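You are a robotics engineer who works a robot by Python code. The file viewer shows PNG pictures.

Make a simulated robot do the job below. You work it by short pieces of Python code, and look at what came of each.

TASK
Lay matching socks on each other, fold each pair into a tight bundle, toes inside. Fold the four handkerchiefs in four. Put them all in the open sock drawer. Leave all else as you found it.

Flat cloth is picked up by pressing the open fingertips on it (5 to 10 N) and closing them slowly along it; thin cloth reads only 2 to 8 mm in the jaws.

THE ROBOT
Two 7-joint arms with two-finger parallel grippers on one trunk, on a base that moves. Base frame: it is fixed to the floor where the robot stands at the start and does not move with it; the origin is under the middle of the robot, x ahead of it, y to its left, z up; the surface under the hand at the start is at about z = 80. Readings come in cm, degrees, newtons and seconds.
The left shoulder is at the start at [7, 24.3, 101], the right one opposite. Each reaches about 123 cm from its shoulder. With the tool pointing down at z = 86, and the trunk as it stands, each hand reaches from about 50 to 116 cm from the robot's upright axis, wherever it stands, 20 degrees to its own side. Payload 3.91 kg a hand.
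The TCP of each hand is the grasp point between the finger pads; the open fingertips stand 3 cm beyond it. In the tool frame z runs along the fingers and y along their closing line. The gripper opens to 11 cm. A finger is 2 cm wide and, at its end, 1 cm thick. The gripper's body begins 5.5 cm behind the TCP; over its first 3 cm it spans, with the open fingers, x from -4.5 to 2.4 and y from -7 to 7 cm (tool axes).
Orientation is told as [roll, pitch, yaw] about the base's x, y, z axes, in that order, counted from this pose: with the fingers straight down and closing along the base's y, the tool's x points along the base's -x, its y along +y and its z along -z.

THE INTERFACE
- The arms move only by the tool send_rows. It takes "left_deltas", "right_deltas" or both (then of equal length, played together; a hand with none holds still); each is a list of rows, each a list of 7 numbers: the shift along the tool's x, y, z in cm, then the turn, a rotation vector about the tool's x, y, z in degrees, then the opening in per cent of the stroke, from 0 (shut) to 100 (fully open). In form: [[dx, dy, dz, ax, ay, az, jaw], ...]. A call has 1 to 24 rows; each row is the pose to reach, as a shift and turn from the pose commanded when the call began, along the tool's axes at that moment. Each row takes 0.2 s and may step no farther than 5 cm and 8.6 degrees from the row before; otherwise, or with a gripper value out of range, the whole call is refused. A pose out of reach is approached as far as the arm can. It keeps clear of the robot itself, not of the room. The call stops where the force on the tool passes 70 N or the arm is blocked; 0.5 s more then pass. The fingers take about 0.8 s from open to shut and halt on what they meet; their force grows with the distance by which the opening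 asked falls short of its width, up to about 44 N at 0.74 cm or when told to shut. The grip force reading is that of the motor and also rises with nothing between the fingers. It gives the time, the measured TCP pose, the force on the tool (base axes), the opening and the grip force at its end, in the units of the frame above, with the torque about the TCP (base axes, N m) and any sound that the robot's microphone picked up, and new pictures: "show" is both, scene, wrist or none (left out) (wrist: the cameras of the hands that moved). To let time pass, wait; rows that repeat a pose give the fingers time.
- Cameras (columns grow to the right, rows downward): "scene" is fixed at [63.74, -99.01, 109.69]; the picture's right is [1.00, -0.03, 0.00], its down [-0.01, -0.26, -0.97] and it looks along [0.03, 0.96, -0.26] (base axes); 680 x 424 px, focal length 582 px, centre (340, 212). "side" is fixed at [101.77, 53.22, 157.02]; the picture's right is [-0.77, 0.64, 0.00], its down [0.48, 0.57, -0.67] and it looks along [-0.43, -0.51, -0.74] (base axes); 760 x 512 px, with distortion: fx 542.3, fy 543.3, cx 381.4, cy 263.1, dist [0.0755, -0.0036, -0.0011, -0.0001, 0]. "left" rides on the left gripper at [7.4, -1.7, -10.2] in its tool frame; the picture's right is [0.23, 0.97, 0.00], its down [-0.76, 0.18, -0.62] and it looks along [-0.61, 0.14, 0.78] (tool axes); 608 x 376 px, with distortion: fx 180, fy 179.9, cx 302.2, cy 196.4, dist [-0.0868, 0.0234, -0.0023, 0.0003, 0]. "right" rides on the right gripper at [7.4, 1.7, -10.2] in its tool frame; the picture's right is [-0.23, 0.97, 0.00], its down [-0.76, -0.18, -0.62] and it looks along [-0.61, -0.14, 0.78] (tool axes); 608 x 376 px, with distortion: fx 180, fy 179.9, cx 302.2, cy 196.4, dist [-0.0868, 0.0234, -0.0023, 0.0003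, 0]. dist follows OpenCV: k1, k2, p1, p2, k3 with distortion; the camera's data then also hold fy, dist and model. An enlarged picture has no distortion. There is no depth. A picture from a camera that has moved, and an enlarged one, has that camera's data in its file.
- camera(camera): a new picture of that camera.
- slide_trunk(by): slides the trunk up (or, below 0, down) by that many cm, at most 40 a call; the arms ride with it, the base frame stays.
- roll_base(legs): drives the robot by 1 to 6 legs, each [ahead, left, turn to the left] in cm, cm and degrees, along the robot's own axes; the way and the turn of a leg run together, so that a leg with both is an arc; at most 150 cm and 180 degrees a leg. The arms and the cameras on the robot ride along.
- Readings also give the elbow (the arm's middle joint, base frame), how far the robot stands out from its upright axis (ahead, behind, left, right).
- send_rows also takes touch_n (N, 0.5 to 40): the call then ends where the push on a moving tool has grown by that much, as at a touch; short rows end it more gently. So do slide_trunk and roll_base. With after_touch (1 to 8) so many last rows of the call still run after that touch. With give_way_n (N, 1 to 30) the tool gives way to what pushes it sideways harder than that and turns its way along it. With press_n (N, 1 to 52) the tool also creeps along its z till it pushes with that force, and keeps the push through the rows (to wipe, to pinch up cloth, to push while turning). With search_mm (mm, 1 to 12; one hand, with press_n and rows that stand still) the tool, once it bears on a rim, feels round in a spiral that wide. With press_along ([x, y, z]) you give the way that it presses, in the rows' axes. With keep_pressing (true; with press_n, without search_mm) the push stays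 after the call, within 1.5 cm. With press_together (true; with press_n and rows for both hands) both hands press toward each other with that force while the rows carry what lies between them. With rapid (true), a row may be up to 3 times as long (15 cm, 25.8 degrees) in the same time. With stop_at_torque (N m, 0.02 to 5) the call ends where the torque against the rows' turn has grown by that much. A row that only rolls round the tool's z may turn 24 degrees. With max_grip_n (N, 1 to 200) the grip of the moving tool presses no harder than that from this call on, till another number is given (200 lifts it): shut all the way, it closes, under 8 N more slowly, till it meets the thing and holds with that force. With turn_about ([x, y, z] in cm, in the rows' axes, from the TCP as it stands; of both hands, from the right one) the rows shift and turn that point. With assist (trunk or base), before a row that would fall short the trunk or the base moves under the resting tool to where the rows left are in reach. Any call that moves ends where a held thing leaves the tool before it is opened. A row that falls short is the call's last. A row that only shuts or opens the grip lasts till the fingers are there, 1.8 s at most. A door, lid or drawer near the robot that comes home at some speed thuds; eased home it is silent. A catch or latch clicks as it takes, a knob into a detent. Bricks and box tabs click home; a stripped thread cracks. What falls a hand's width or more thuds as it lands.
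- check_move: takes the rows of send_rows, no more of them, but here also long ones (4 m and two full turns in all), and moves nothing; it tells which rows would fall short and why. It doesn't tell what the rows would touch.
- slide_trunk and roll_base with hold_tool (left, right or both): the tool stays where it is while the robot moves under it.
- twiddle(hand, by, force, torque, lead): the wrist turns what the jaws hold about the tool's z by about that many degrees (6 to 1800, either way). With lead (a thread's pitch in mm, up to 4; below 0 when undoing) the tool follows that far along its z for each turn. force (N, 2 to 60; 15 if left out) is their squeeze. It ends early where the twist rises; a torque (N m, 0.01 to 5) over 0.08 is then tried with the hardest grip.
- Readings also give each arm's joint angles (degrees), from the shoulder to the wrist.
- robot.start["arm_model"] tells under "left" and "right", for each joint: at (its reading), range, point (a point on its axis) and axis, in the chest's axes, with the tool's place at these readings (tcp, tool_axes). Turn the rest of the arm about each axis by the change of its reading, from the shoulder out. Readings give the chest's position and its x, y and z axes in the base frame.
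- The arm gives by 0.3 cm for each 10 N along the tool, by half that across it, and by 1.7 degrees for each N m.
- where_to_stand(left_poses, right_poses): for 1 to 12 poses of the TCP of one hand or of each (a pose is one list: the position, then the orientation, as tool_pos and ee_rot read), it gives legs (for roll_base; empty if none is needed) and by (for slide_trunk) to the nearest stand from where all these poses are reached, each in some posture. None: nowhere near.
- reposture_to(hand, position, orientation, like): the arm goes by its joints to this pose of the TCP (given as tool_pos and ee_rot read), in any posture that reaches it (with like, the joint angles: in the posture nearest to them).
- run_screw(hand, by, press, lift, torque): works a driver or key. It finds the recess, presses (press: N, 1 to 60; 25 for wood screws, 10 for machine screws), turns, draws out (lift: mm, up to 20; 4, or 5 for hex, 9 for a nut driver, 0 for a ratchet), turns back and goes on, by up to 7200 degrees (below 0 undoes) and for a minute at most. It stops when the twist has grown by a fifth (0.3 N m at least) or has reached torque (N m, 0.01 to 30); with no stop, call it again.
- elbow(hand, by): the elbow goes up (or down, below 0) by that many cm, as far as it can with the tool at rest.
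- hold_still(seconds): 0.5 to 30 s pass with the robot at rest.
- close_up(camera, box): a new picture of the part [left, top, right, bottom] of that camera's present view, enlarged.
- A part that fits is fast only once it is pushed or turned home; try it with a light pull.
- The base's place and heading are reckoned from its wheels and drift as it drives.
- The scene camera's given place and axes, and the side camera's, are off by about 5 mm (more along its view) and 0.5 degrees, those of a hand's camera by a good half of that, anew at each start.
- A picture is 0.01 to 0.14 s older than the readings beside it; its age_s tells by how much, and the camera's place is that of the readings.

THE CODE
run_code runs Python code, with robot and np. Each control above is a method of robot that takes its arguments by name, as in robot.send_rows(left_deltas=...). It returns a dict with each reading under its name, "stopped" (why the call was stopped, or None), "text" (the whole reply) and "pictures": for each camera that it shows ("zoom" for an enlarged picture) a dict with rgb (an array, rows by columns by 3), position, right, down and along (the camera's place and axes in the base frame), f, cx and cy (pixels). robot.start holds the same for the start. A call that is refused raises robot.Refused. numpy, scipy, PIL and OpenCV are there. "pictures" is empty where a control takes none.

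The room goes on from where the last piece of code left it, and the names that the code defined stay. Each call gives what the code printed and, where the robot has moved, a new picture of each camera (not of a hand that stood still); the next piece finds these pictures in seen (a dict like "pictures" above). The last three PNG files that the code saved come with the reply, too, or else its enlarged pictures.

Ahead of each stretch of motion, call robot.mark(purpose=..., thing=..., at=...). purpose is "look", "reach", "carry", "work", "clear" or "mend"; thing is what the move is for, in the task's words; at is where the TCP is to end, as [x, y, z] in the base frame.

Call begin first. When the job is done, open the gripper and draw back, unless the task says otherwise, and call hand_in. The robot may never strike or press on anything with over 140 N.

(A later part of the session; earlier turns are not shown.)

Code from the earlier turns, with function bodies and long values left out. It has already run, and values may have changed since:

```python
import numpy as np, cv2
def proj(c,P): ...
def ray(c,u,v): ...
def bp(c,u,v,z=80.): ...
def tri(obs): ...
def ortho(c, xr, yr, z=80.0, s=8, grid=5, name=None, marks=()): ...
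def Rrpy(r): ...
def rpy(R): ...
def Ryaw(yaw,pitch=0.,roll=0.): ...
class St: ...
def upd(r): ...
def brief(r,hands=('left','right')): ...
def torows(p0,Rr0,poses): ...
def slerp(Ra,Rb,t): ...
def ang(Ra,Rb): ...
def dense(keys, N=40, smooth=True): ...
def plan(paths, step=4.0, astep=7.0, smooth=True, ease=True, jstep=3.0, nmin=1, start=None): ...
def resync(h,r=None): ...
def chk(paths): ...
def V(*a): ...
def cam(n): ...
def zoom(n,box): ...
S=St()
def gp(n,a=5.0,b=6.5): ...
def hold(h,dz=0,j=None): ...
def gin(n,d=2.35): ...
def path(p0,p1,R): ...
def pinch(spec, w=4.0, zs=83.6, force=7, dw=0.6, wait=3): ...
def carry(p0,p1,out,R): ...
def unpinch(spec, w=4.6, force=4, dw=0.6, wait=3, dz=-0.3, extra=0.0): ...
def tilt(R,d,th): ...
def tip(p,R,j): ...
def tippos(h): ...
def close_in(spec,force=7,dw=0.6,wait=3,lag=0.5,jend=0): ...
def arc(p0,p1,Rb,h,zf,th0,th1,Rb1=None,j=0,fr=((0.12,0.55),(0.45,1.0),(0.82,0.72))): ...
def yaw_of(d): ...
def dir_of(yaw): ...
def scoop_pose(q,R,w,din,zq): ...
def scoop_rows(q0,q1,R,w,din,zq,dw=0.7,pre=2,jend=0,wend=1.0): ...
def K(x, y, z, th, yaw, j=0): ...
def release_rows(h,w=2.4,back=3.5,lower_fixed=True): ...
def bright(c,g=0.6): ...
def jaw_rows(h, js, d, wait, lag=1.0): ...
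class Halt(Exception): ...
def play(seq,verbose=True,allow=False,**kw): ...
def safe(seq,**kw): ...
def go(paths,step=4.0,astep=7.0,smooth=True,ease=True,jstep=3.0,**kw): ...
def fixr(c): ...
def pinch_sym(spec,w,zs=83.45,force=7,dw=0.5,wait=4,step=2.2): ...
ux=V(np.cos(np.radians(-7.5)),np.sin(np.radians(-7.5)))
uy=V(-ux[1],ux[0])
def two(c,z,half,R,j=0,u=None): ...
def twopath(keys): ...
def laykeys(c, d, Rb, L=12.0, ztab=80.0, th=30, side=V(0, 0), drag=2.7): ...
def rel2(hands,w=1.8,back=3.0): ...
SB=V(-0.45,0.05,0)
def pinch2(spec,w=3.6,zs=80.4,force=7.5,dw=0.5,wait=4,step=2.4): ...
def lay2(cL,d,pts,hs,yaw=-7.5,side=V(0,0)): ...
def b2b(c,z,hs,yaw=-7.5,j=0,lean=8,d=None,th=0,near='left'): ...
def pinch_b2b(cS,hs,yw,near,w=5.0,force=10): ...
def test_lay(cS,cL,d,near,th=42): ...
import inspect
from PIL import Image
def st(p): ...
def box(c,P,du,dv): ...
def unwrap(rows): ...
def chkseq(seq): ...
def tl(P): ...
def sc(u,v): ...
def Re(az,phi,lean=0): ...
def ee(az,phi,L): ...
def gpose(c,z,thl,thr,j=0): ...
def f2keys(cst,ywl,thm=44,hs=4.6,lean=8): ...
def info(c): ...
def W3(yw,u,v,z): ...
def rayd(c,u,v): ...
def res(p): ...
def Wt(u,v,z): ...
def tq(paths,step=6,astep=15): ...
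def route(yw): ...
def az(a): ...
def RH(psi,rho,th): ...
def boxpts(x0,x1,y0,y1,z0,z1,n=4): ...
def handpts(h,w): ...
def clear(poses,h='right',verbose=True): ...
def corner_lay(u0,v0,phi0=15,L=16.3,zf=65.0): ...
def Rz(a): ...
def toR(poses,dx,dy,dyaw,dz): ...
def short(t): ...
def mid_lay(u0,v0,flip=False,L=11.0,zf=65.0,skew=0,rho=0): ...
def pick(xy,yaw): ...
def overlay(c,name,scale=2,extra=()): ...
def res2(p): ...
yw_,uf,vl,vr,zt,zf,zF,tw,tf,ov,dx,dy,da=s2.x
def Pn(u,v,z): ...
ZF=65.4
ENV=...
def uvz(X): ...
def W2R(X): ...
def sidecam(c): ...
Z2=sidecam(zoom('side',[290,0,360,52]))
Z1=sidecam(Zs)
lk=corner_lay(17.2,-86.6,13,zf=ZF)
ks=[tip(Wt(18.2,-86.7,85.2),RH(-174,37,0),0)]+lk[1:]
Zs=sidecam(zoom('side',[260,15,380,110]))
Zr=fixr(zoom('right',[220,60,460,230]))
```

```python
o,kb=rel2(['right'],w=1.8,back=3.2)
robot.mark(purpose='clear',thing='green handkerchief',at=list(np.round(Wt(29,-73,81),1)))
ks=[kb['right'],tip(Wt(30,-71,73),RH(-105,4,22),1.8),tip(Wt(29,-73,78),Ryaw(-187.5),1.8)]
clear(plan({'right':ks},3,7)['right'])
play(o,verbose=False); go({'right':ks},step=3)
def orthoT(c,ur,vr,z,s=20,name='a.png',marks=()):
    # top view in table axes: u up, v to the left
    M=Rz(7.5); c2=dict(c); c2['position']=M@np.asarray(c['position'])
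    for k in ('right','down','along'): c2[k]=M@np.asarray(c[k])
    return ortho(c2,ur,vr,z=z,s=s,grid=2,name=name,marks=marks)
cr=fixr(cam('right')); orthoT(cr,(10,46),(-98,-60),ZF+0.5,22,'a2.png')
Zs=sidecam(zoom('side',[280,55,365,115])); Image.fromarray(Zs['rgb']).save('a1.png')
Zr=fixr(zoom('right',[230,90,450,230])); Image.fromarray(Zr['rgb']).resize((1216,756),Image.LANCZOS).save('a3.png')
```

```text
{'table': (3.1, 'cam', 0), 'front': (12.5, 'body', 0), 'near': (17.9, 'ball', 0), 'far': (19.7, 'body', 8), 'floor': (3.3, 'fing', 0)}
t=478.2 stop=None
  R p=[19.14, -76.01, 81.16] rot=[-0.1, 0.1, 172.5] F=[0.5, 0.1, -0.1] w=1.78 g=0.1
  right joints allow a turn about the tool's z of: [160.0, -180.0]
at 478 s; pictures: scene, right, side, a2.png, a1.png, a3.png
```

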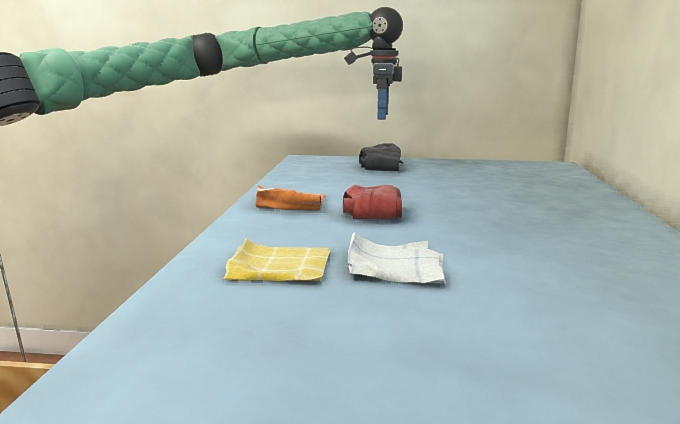

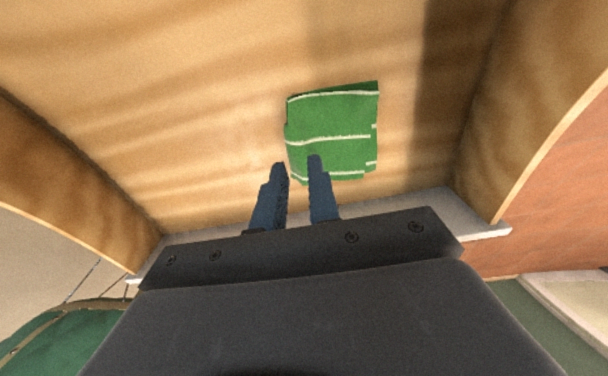

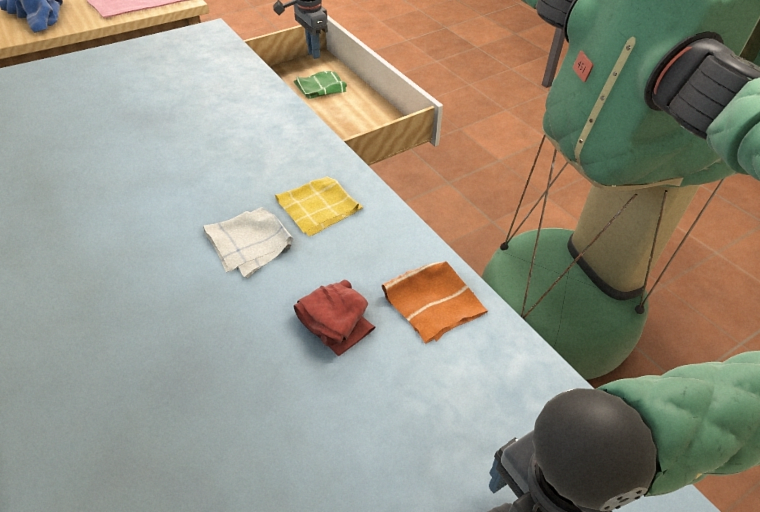

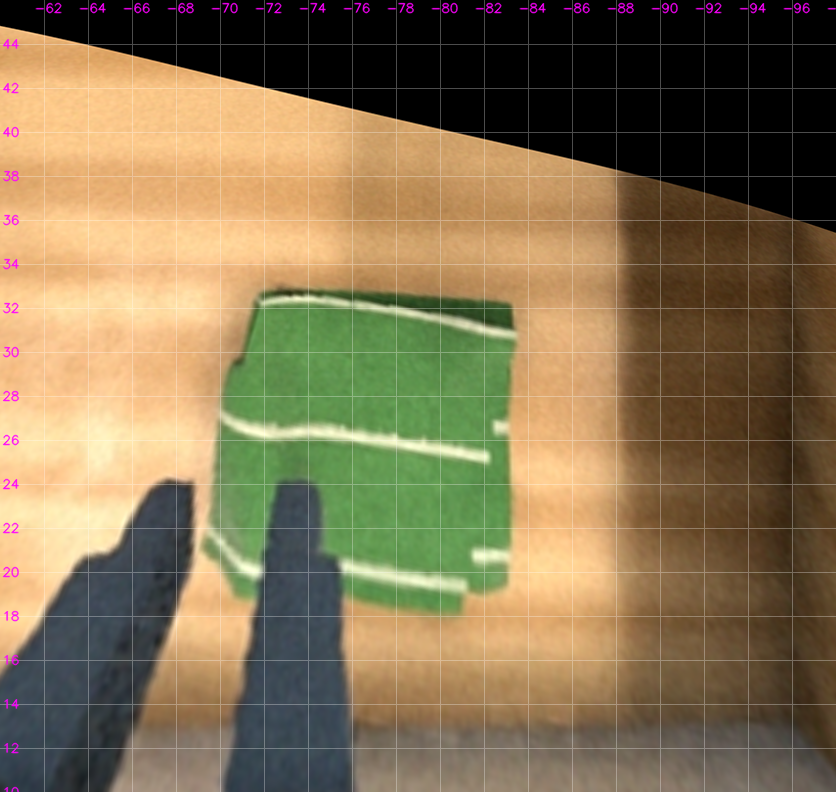

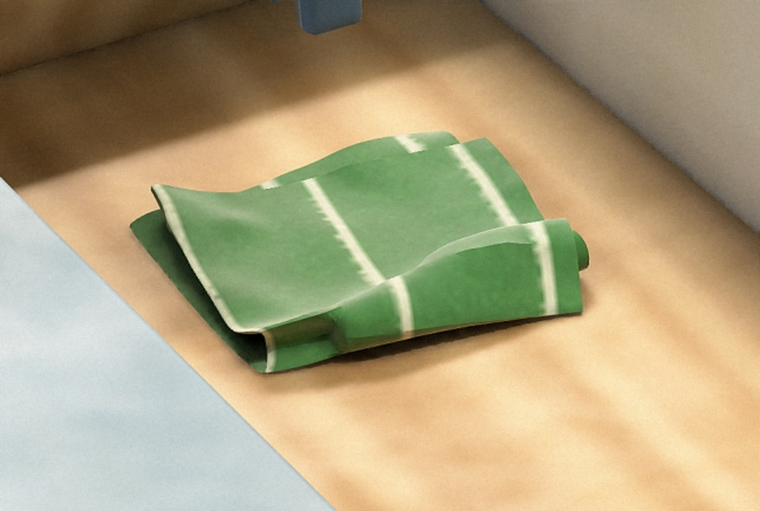

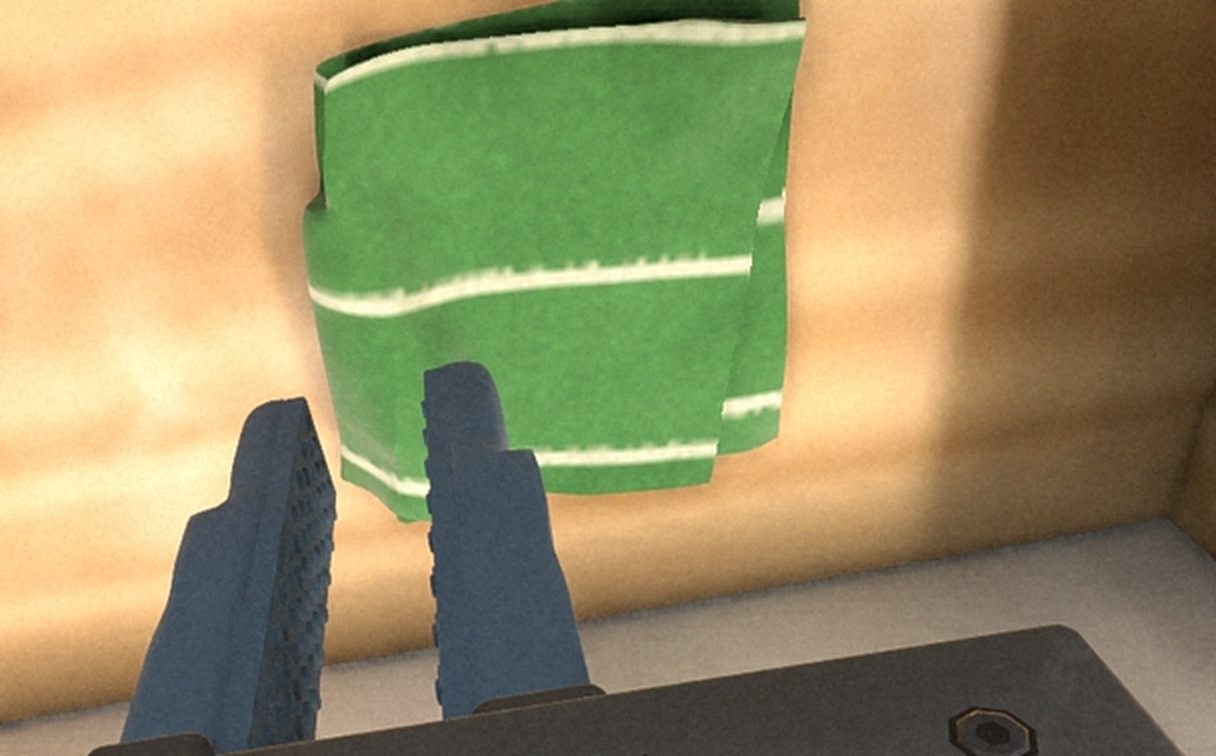

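```python
for px in [(265,372),(410,335),(580,313)]: print('foot',uvz(bp(Zs,*px,ZF+0.4)))
P,e=tri([(Zs,533,228),(Zr,345/2,447/2)]); print('top',uvz(P),e)
P,e=tri([(Zs,392,278),(Zr,310/2,285/2)]); print('top2',uvz(P),e)
Rp=Ryaw(-97.5)
robot.mark(purpose='work',thing='green handkerchief',at=list(np.round(Wt(23.6,-72,ZF+3.5),1)))
ks=[tip(Wt(25.5,-71.5,74.5),Ryaw(-125),4.2),tip(Wt(23.6,-71.0,70.5),Rp,5),tip(Wt(23.6,-71.8,67.8),Rp,5),tip(Wt(23.6,-72.0,66.6),Rp,5)]
clear(plan({'right':ks},3,8)['right'])
go({'right':ks},step=2.5,astep=8.3)
r=play({'right':[hold('right')]*5},press_n=8)
print(uvz(tippos('right')))
go({'right':[tip(Wt(23.6,-72,70),Rp,5),tip(Wt(26,-71,80),Ryaw(-92),4)]},step=3.5)
Zs=sidecam(zoom('side',[280,55,365,115])); Image.fromarray(Zs['rgb']).save('a1.png')
cr=fixr(cam('right')); orthoT(cr,(10,46),(-98,-60),ZF+0.5,22,'a2.png');
```

```text
foot [ 32.6 -71.2  65.8]
foot [ 27.1 -70.6  65.8]
foot [ 21.2 -68.7  65.8]
top [ 22.7 -70.   68.5] [array([-13.4,  11.1]), array([ 0.9, 10.7])]
top2 [ 27.9 -70.5  68.3] [array([-5.8,  3.1]), array([0.1, 4.8])]
{'table': (9.7, 'cam', 3), 'front': (4.0, 'body', 13), 'near': (26.2, 'cam', 11), 'far': (18.4, 'body', 5), 'floor': (4.2, 'fing', 13)}
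t=481.6 stop=None
  R p=[13.89, -74.31, 69.71] rot=[-0.2, 0.0, -97.6] F=[0.6, 0.5, 0.7] w=4.77 g=0.0
  right joints allow a turn about the tool's z of: [250.0, -90.0]
t=482.8 stop=None
  R p=[13.89, -74.3, 69.08] rot=[0.0, 0.0, -97.6] F=[0.2, -0.4, 7.1] w=4.77 g=0.3
  right joints allow a turn about the tool's z of: [250.0, -90.0]
[ 23.5 -71.9  66.1]
t=484.6 stop=None
  R p=[16.52, -73.76, 82.91] rot=[-0.1, -0.1, -91.7] F=[0.5, 0.0, -0.4] w=4.09 g=0.0
  right joints allow a turn about the tool's z of: [250.0, -90.0]
at 485 s; pictures: scene, right, side, a1.png, a2.png
```

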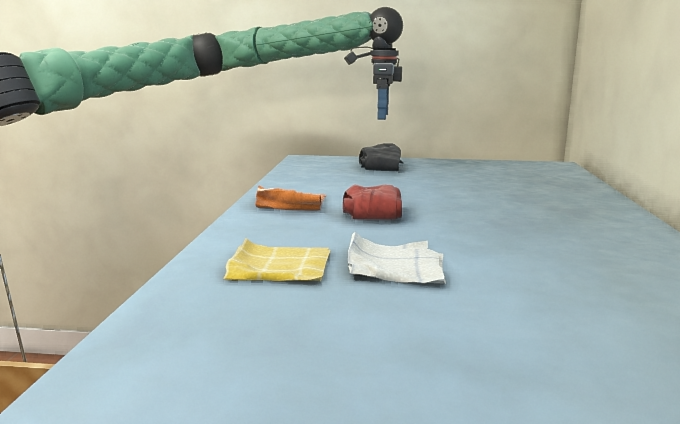

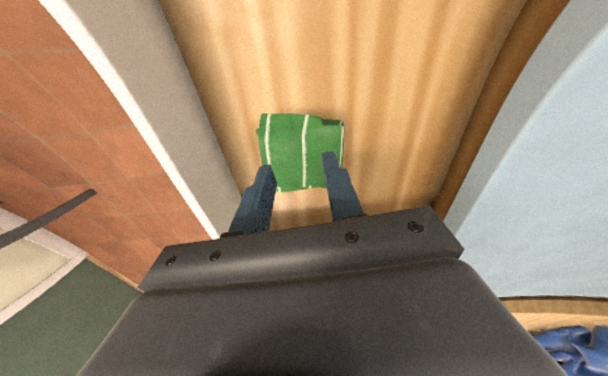

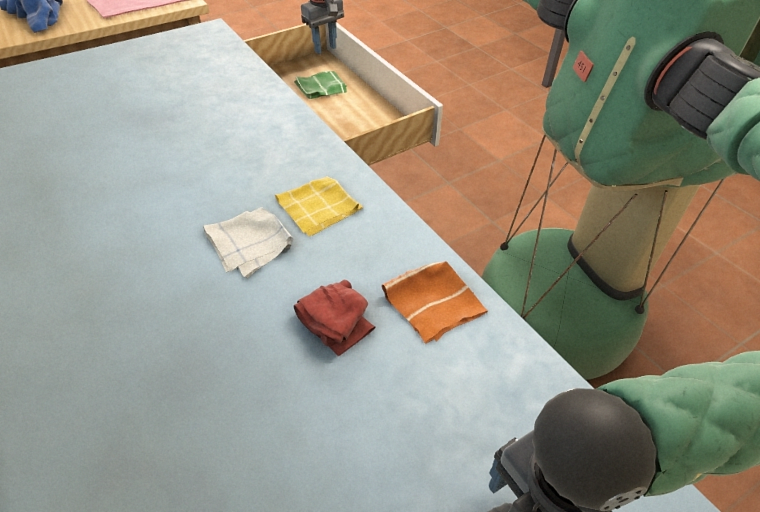

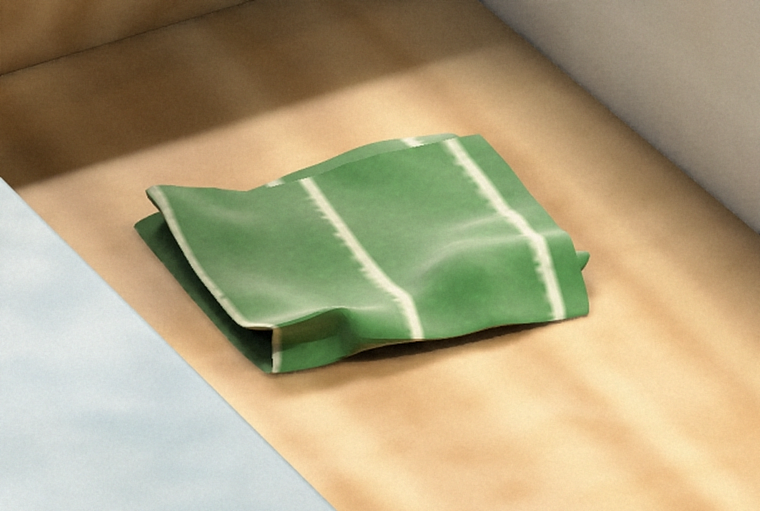

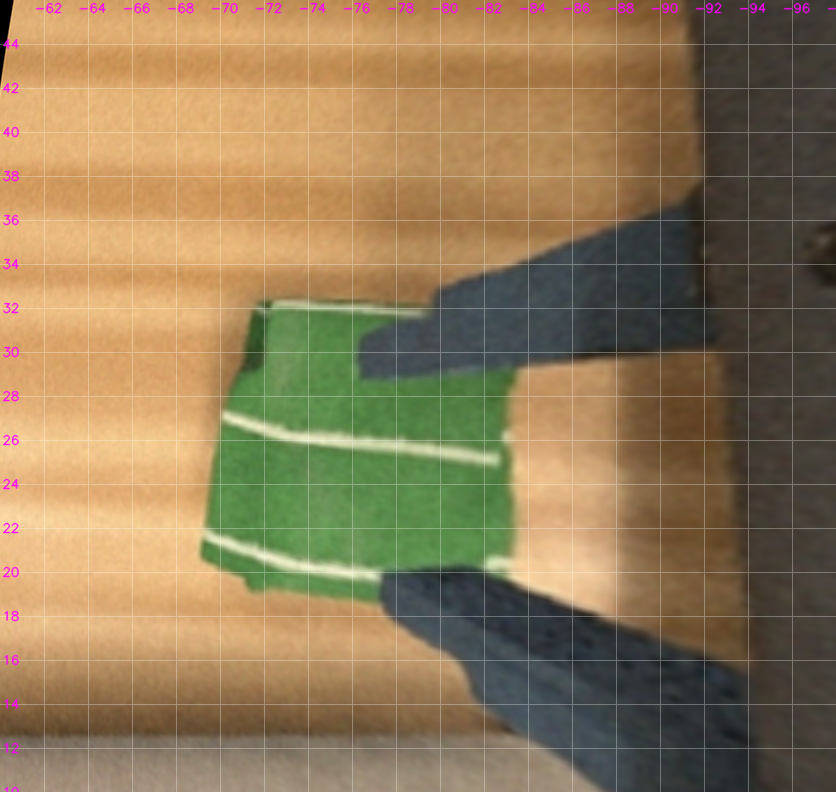

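```python
ZF=65.65; ENV['floor']=((11,80),(-97,-35),(63,ZF))
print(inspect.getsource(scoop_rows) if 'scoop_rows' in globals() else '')
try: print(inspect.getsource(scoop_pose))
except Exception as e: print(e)
def neg_lay(u0,v0,L=10.8,du=1.0,yaw=-7.5,rho=0,thm=40,qm=14.2):
    ks=[]
    for q,h,th in [(0.3,L+16,0),(0.3,L+5,0),(0,L+1.0,0),(2.6,L-0.5,2),(6.3,L-3,12),(10.3,4.8,0.7*thm),(qm,1.5,thm)]:
        R=Ryaw(yaw)
        if rho: R=tilt(R,ux,rho)
        if th: R=tilt(R,uy,th)
        ks.append(tip(Wt(u0+du*max(0,q-2.6)/11.6,v0-q,ZF+h),R,0))
    return ks
pk=[tip(V(40,-55,95),Ryaw(-50),3),tip(V(57,-32,86),tilt(Ryaw(-7.5),uy,45),3),tip(V(57,-25,81.3),tilt(Ryaw(-7.5),uy,45),3),tip(V(57,-20,96),Ryaw(-7.5),0)]
for v0 in (-52,-38.2):
    for rho in (0,10):
        ks=neg_lay(36.3,v0,rho=rho); w=clear(plan({'right':ks},3,7,start=None)['right'][-14:],verbose=False)
        print(v0,rho,tq({'right':pk+ks},4,10)[1][:160],w)
Zc=zoom('scene',[215,215,455,300]); Image.fromarray(Zc['rgb']).resize((1360,848),Image.LANCZOS).save('a1.png')
Zs=sidecam(zoom('side',[195,165,370,285])); Image.fromarray(Zs['rgb']).resize((1140,766),Image.LANCZOS).save('a2.png')
ortho(Zs,(46,84),(-34,-6),z=80.5,s=22,grid=2,name='a3.png');
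```

```text
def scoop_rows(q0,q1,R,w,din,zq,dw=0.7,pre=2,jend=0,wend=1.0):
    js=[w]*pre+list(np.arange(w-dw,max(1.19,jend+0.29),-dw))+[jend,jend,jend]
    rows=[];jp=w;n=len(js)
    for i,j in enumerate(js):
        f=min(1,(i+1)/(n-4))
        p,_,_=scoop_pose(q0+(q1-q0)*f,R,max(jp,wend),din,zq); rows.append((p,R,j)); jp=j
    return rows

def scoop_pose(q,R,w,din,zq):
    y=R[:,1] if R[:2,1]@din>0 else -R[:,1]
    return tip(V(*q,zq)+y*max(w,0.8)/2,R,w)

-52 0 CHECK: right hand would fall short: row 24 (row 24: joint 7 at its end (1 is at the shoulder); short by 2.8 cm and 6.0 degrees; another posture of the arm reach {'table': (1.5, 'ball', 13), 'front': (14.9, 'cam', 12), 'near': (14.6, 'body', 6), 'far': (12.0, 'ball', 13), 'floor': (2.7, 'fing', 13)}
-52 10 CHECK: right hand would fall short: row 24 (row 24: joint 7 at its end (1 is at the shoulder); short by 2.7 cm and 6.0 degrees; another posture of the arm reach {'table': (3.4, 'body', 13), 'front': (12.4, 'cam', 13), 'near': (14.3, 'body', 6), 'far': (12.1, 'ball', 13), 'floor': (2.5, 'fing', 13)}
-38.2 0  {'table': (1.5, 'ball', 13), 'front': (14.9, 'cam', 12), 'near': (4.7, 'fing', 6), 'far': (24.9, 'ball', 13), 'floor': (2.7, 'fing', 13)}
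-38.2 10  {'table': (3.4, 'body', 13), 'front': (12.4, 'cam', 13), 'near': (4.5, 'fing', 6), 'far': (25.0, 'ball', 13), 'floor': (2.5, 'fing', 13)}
at 485 s; pictures: scene, side, a1.png, a2.png, a3.png
```

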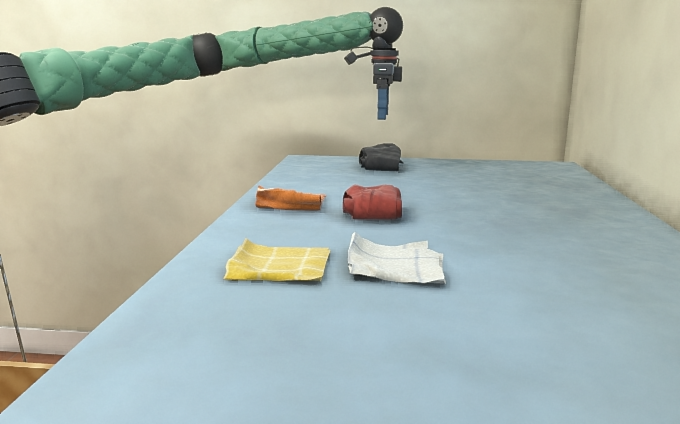

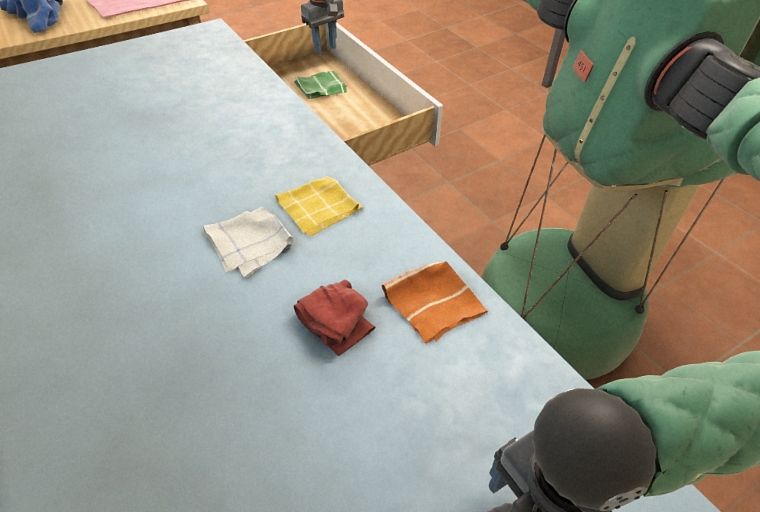

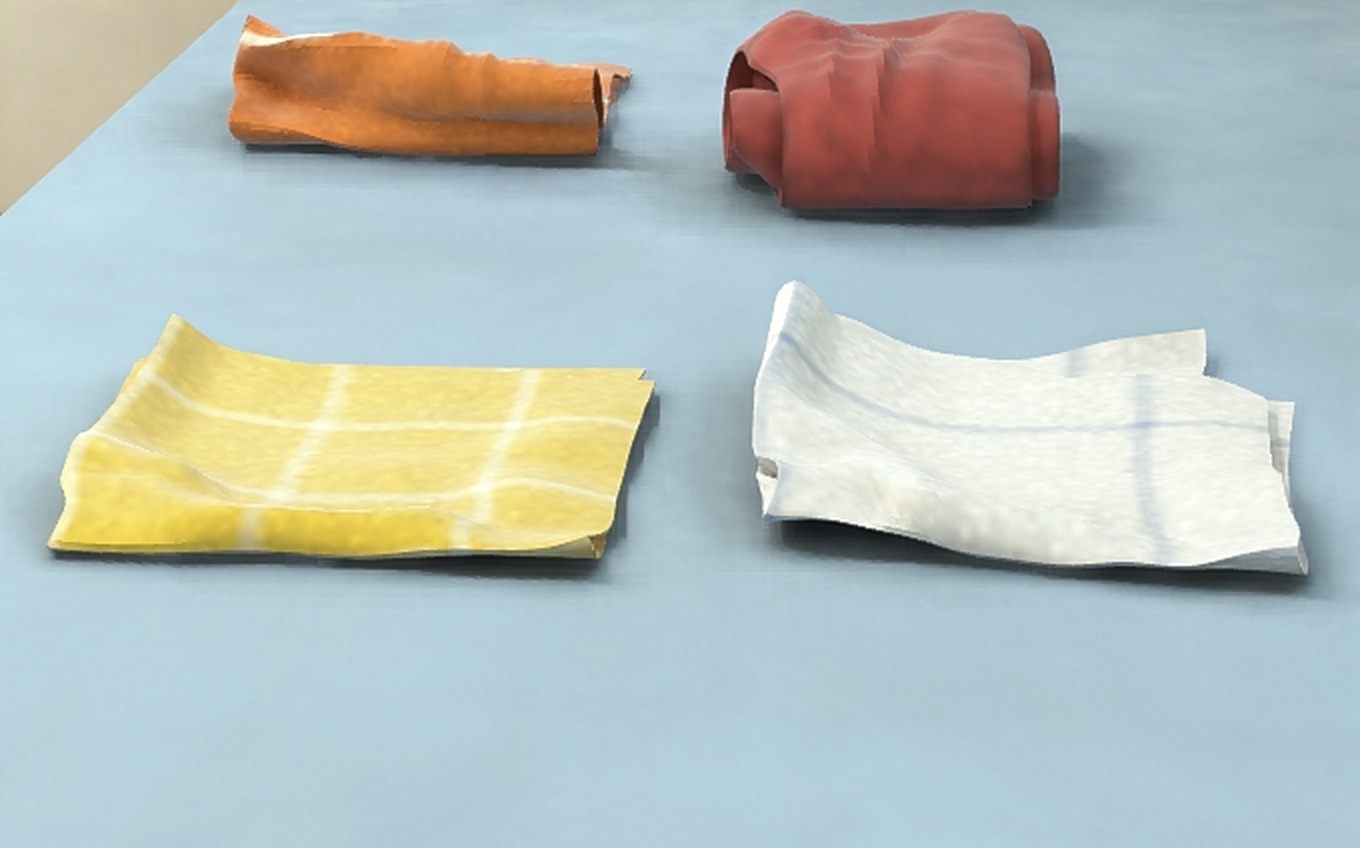

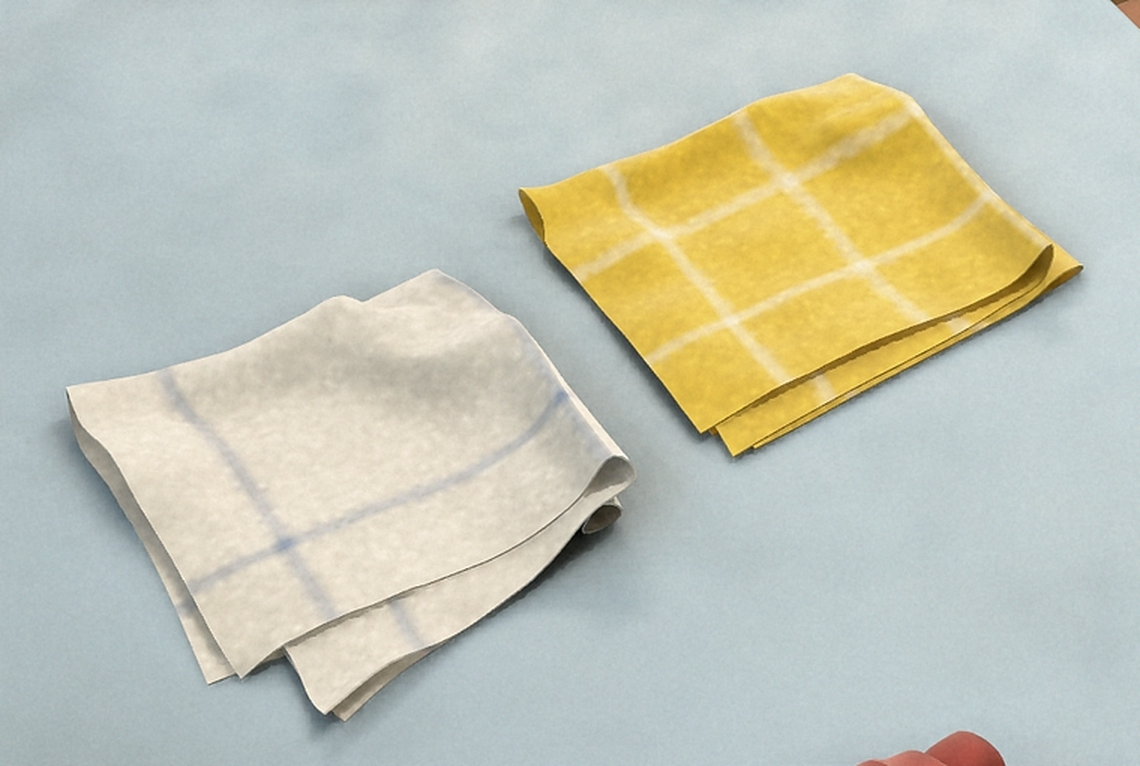

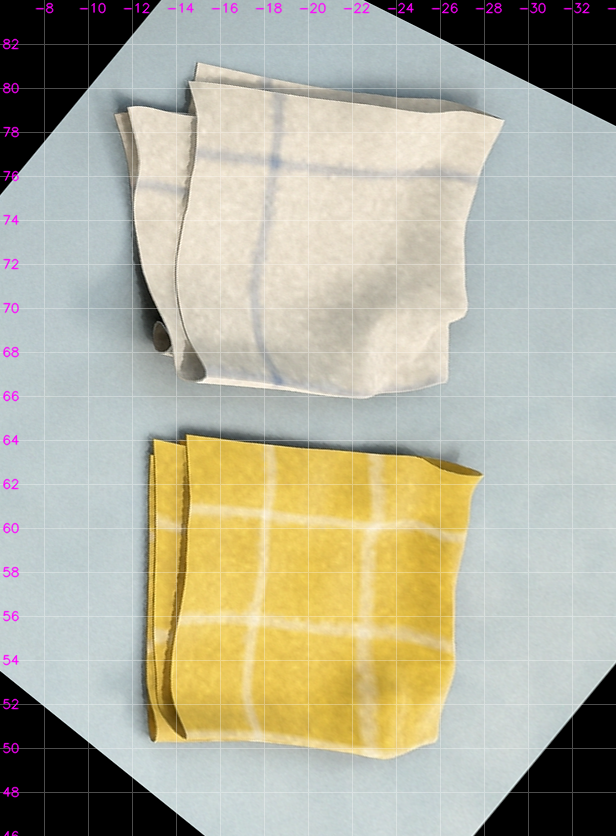

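```python
def neg_lay(u0,v0,L=10.0,du=0.6,yaw0=-7.5,yaw1=-7.5,rho=5,thm=40,qm=13.6):
    ks=[]
    for q,h,th in [(0.3,L+16,0),(0.3,L+5,0),(0,L+1.0,0),(2.6,L-0.5,2),(0.45*qm,L-2.9,12),(0.73*qm,4.5,0.7*thm),(qm,1.5,thm)]:
        R=Ryaw(yaw0+(yaw1-yaw0)*th/thm)
        if rho and th: R=tilt(R,ux,rho*th/thm)
        if th: R=tilt(R,uy,th)
        ks.append(tip(Wt(u0+du*max(0,q-2.6)/(qm-2.6),v0-q,ZF+h),R,0))
    return ks
for y1,thm,rho in [(-7.5,32,5),(-12,36,5),(-16,40,5),(-12,36,0),(-12,36,12)]:
    ks=neg_lay(36.3,-51.5,yaw1=y1,thm=thm,rho=rho); e=ks[-1]
    ks=ks+[(e[0]-3*e[1][:,2],e[1],1.8)]
    ok,t=tq({'right':pk+ks},4,10); print(y1,thm,rho,ok or short(t))
qy=V(56.2,-26.6); RY=Ryaw(-7.5)
robot.mark(purpose='reach',thing='yellow handkerchief',at=[*np.round(qy+1.5*uy,1),83.3])
ks=[tip(Wt(33,-64,88),Ryaw(-70),4.2),tip(V(45,-45,90),Ryaw(-32),4.2),tip(V(*(qy+1.5*uy),85.0),tilt(RY,uy,4),4.2)]
clear(plan({'right':ks},3,8)['right'])
go({'right':ks},step=4.6,astep=8.2)
cr=fixr(cam('right')); ortho(cr,(46,84),(-34,-6),z=80.4,s=22,grid=2,name='a3.png',marks=[qy]);
Zr=fixr(zoom('right',[220,70,420,200])); Image.fromarray(Zr['rgb']).resize((1216,756),Image.LANCZOS).save('a2.png')
```

```text
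-7.5 32 5 ('24', 'joint 7 at its end (1 ', '1.7 cm and 2.0 degrees')
-12 36 5 True
-16 40 5 True
-12 36 0 True
-12 36 12 True
{'table': (7.7, 'fing', 23), 'front': (12.8, 'fing', 0), 'near': (16.4, 'fing', 19), 'far': (24.7, 'body', 0), 'floor': (18.8, 'fing', 0)}
t=488.8 stop=None
  R p=[56.35, -25.21, 87.82] rot=[3.9, 0.2, -7.4] F=[0.8, 0.4, 0.0] w=4.09 g=0.1
  right joints allow a turn about the tool's z of: [320.0, -40.0]
at 489 s; pictures: scene, right, side, a3.png, a2.png
```

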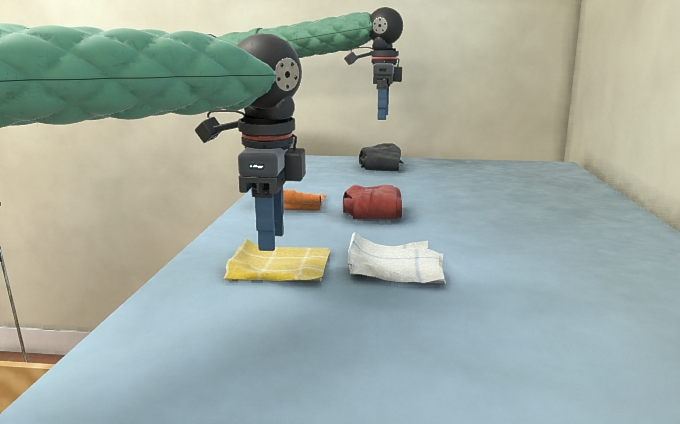

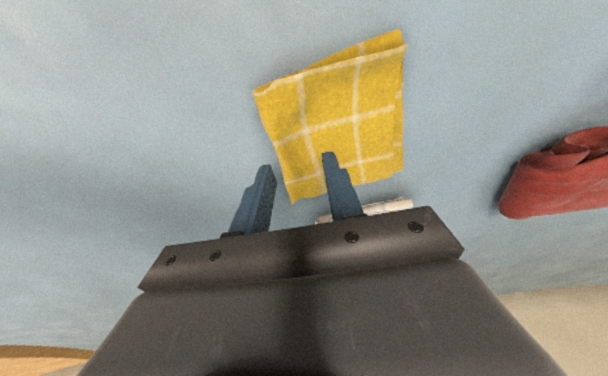

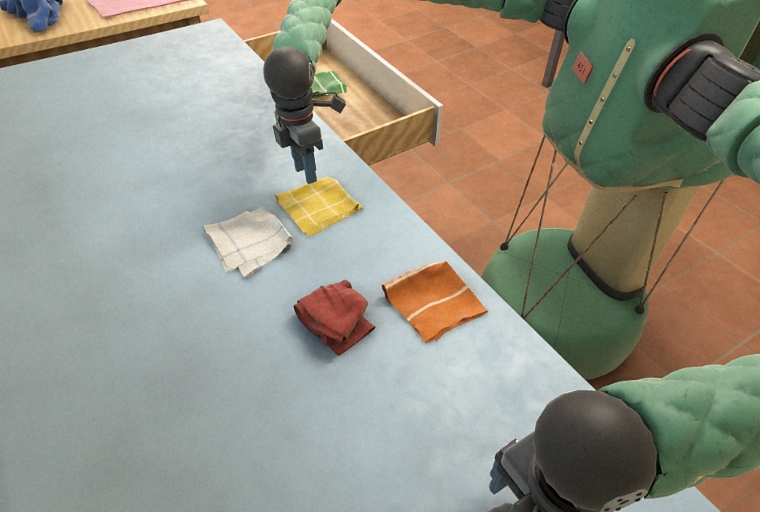

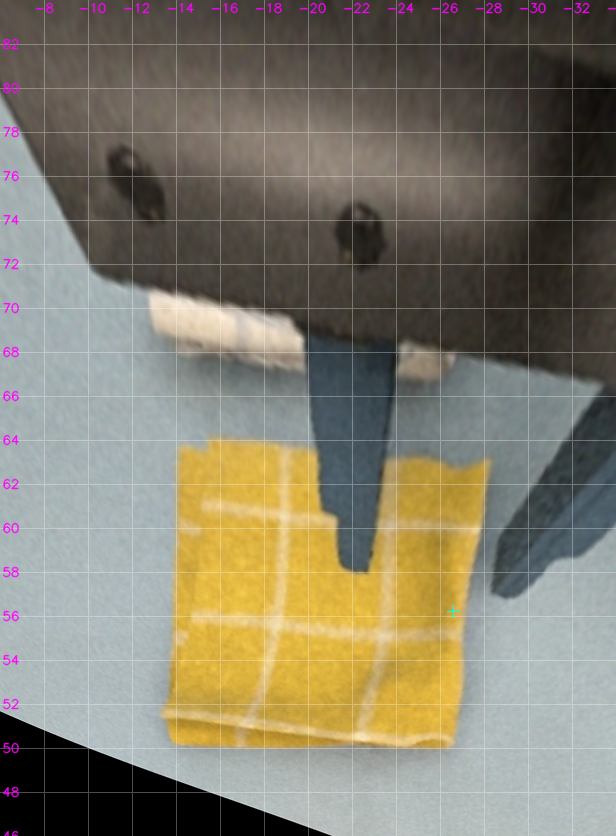

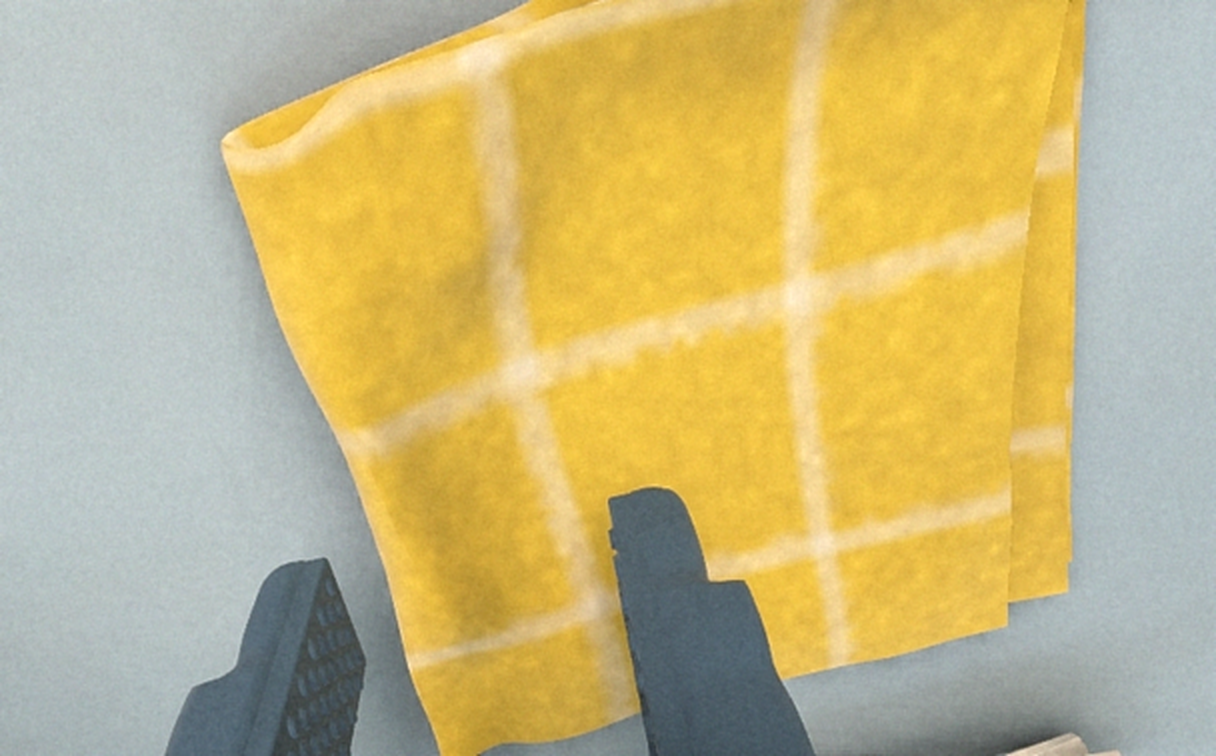

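```python
def pinpose(qin,w,j,Rb,din,zq=80.42,dz=0):
    th=np.degrees(np.arcsin(0.35/(max(w,1.0)+1))); R=tilt(Rb,din,th)
    y=R[:,1] if R[:2,1]@din>0 else -R[:,1]
    return tip(V(*qin,zq+dz)-y*max(w,0.6)/2,R,j)
def pinpush(h,qin,Rb,din,w=4.2,force=6,grip=9):
    go({h:[pinpose(qin,w,w,Rb,din,dz=1.6),pinpose(qin,w,w,Rb,din,dz=0.15)]},step=2.4,verbose=False)
    js=[w]*3+list(np.arange(w-0.5,1.19,-0.5))+[0,0,0]; rows=[];jp=w
    for j in js: rows.append(pinpose(qin,jp,j,Rb,din,dz=0.15)); jp=j
    return play({h:rows},press_n=force,max_grip_n=grip)
qy=V(56.3,-27.1)
robot.mark(purpose='reach',thing='yellow handkerchief',at=[*np.round(qy+3.3*uy,1),83.3])
r=pinpush('right',qy+3.6*uy,RY,uy)
Zr=fixr(zoom('right',[220,70,420,200])); Image.fromarray(Zr['rgb']).resize((1216,756),Image.LANCZOS).save('a2.png')
Zc=zoom('scene',[205,215,345,300]); Image.fromarray(Zc['rgb']).save('a1.png')
```

```text
t=492.6 stop=None
  R p=[56.59, -24.29, 83.28] rot=[9.9, -0.2, -7.3] F=[0.3, -1.6, 4.4] w=1.76 g=0.7
  right joints allow a turn about the tool's z of: [320.0, -40.0]
at 493 s; pictures: scene, right, side, a2.png, a1.png
```

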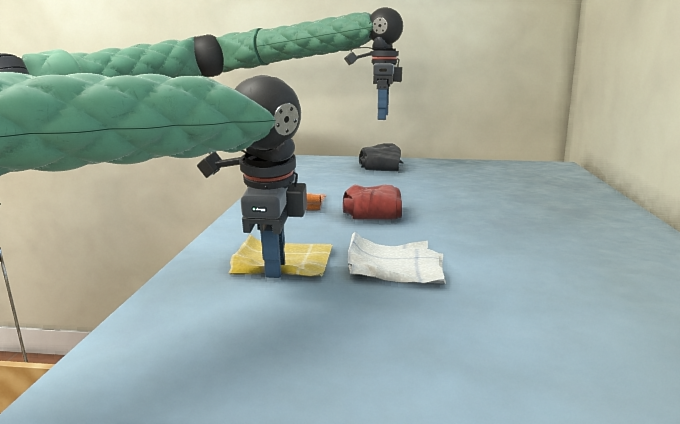

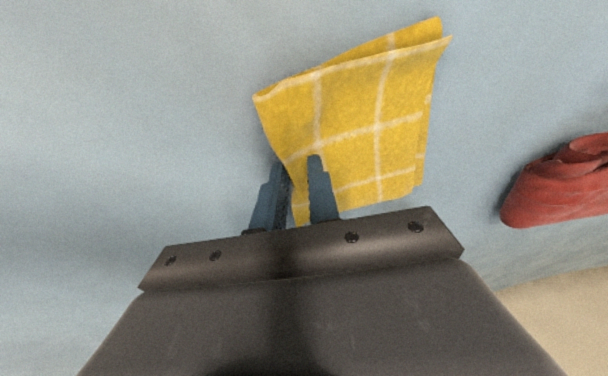

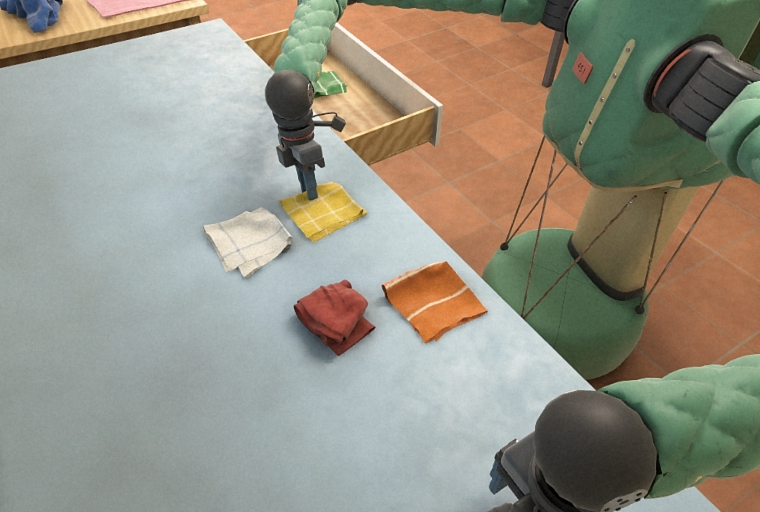

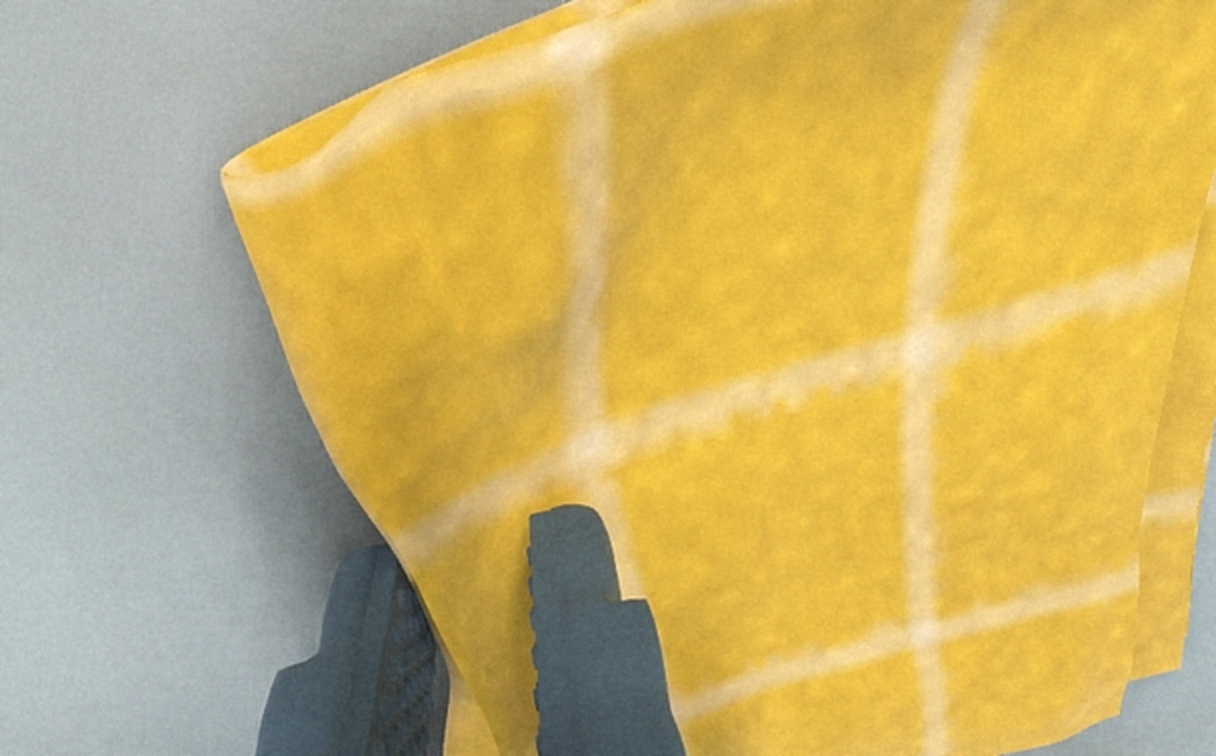

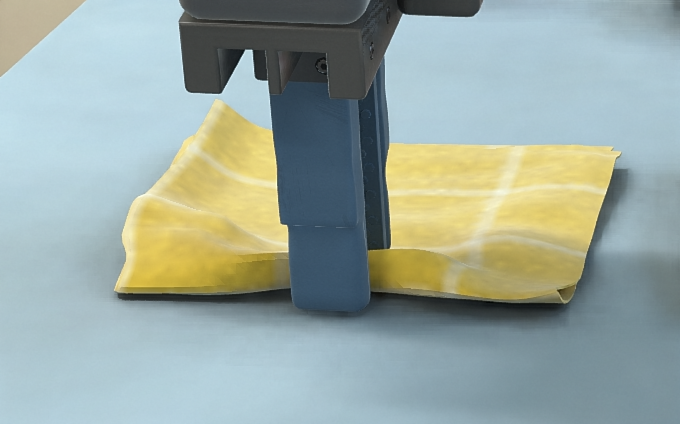

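```python
r=upd(robot.hold_still(seconds=0.5)); print(S.w['right'],r['right_grip_force'],S.f['right'])
if S.w['right']>1.0:
    p,R=S.cp['right'],S.cR['right']; w0=S.w['right']
    rows=[(p,R,1.25),(p+V(*(0.25*uy),0),R,0),(p+V(*(0.6*uy),0),R,0),(p+V(*(0.7*uy),0),R,0)]
    r=play({'right':rows},press_n=5,max_grip_n=200)
Zr=fixr(zoom('right',[220,70,420,200])); Image.fromarray(Zr['rgb']).resize((1216,756),Image.LANCZOS).save('a2.png')
Zc=zoom('scene',[205,215,345,300]); Image.fromarray(Zc['rgb']).save('a1.png')
```

```text
0.81 3.0 [-0.4 -2.   5.3]
at 493 s; pictures: scene, right, side, a2.png, a1.png
```

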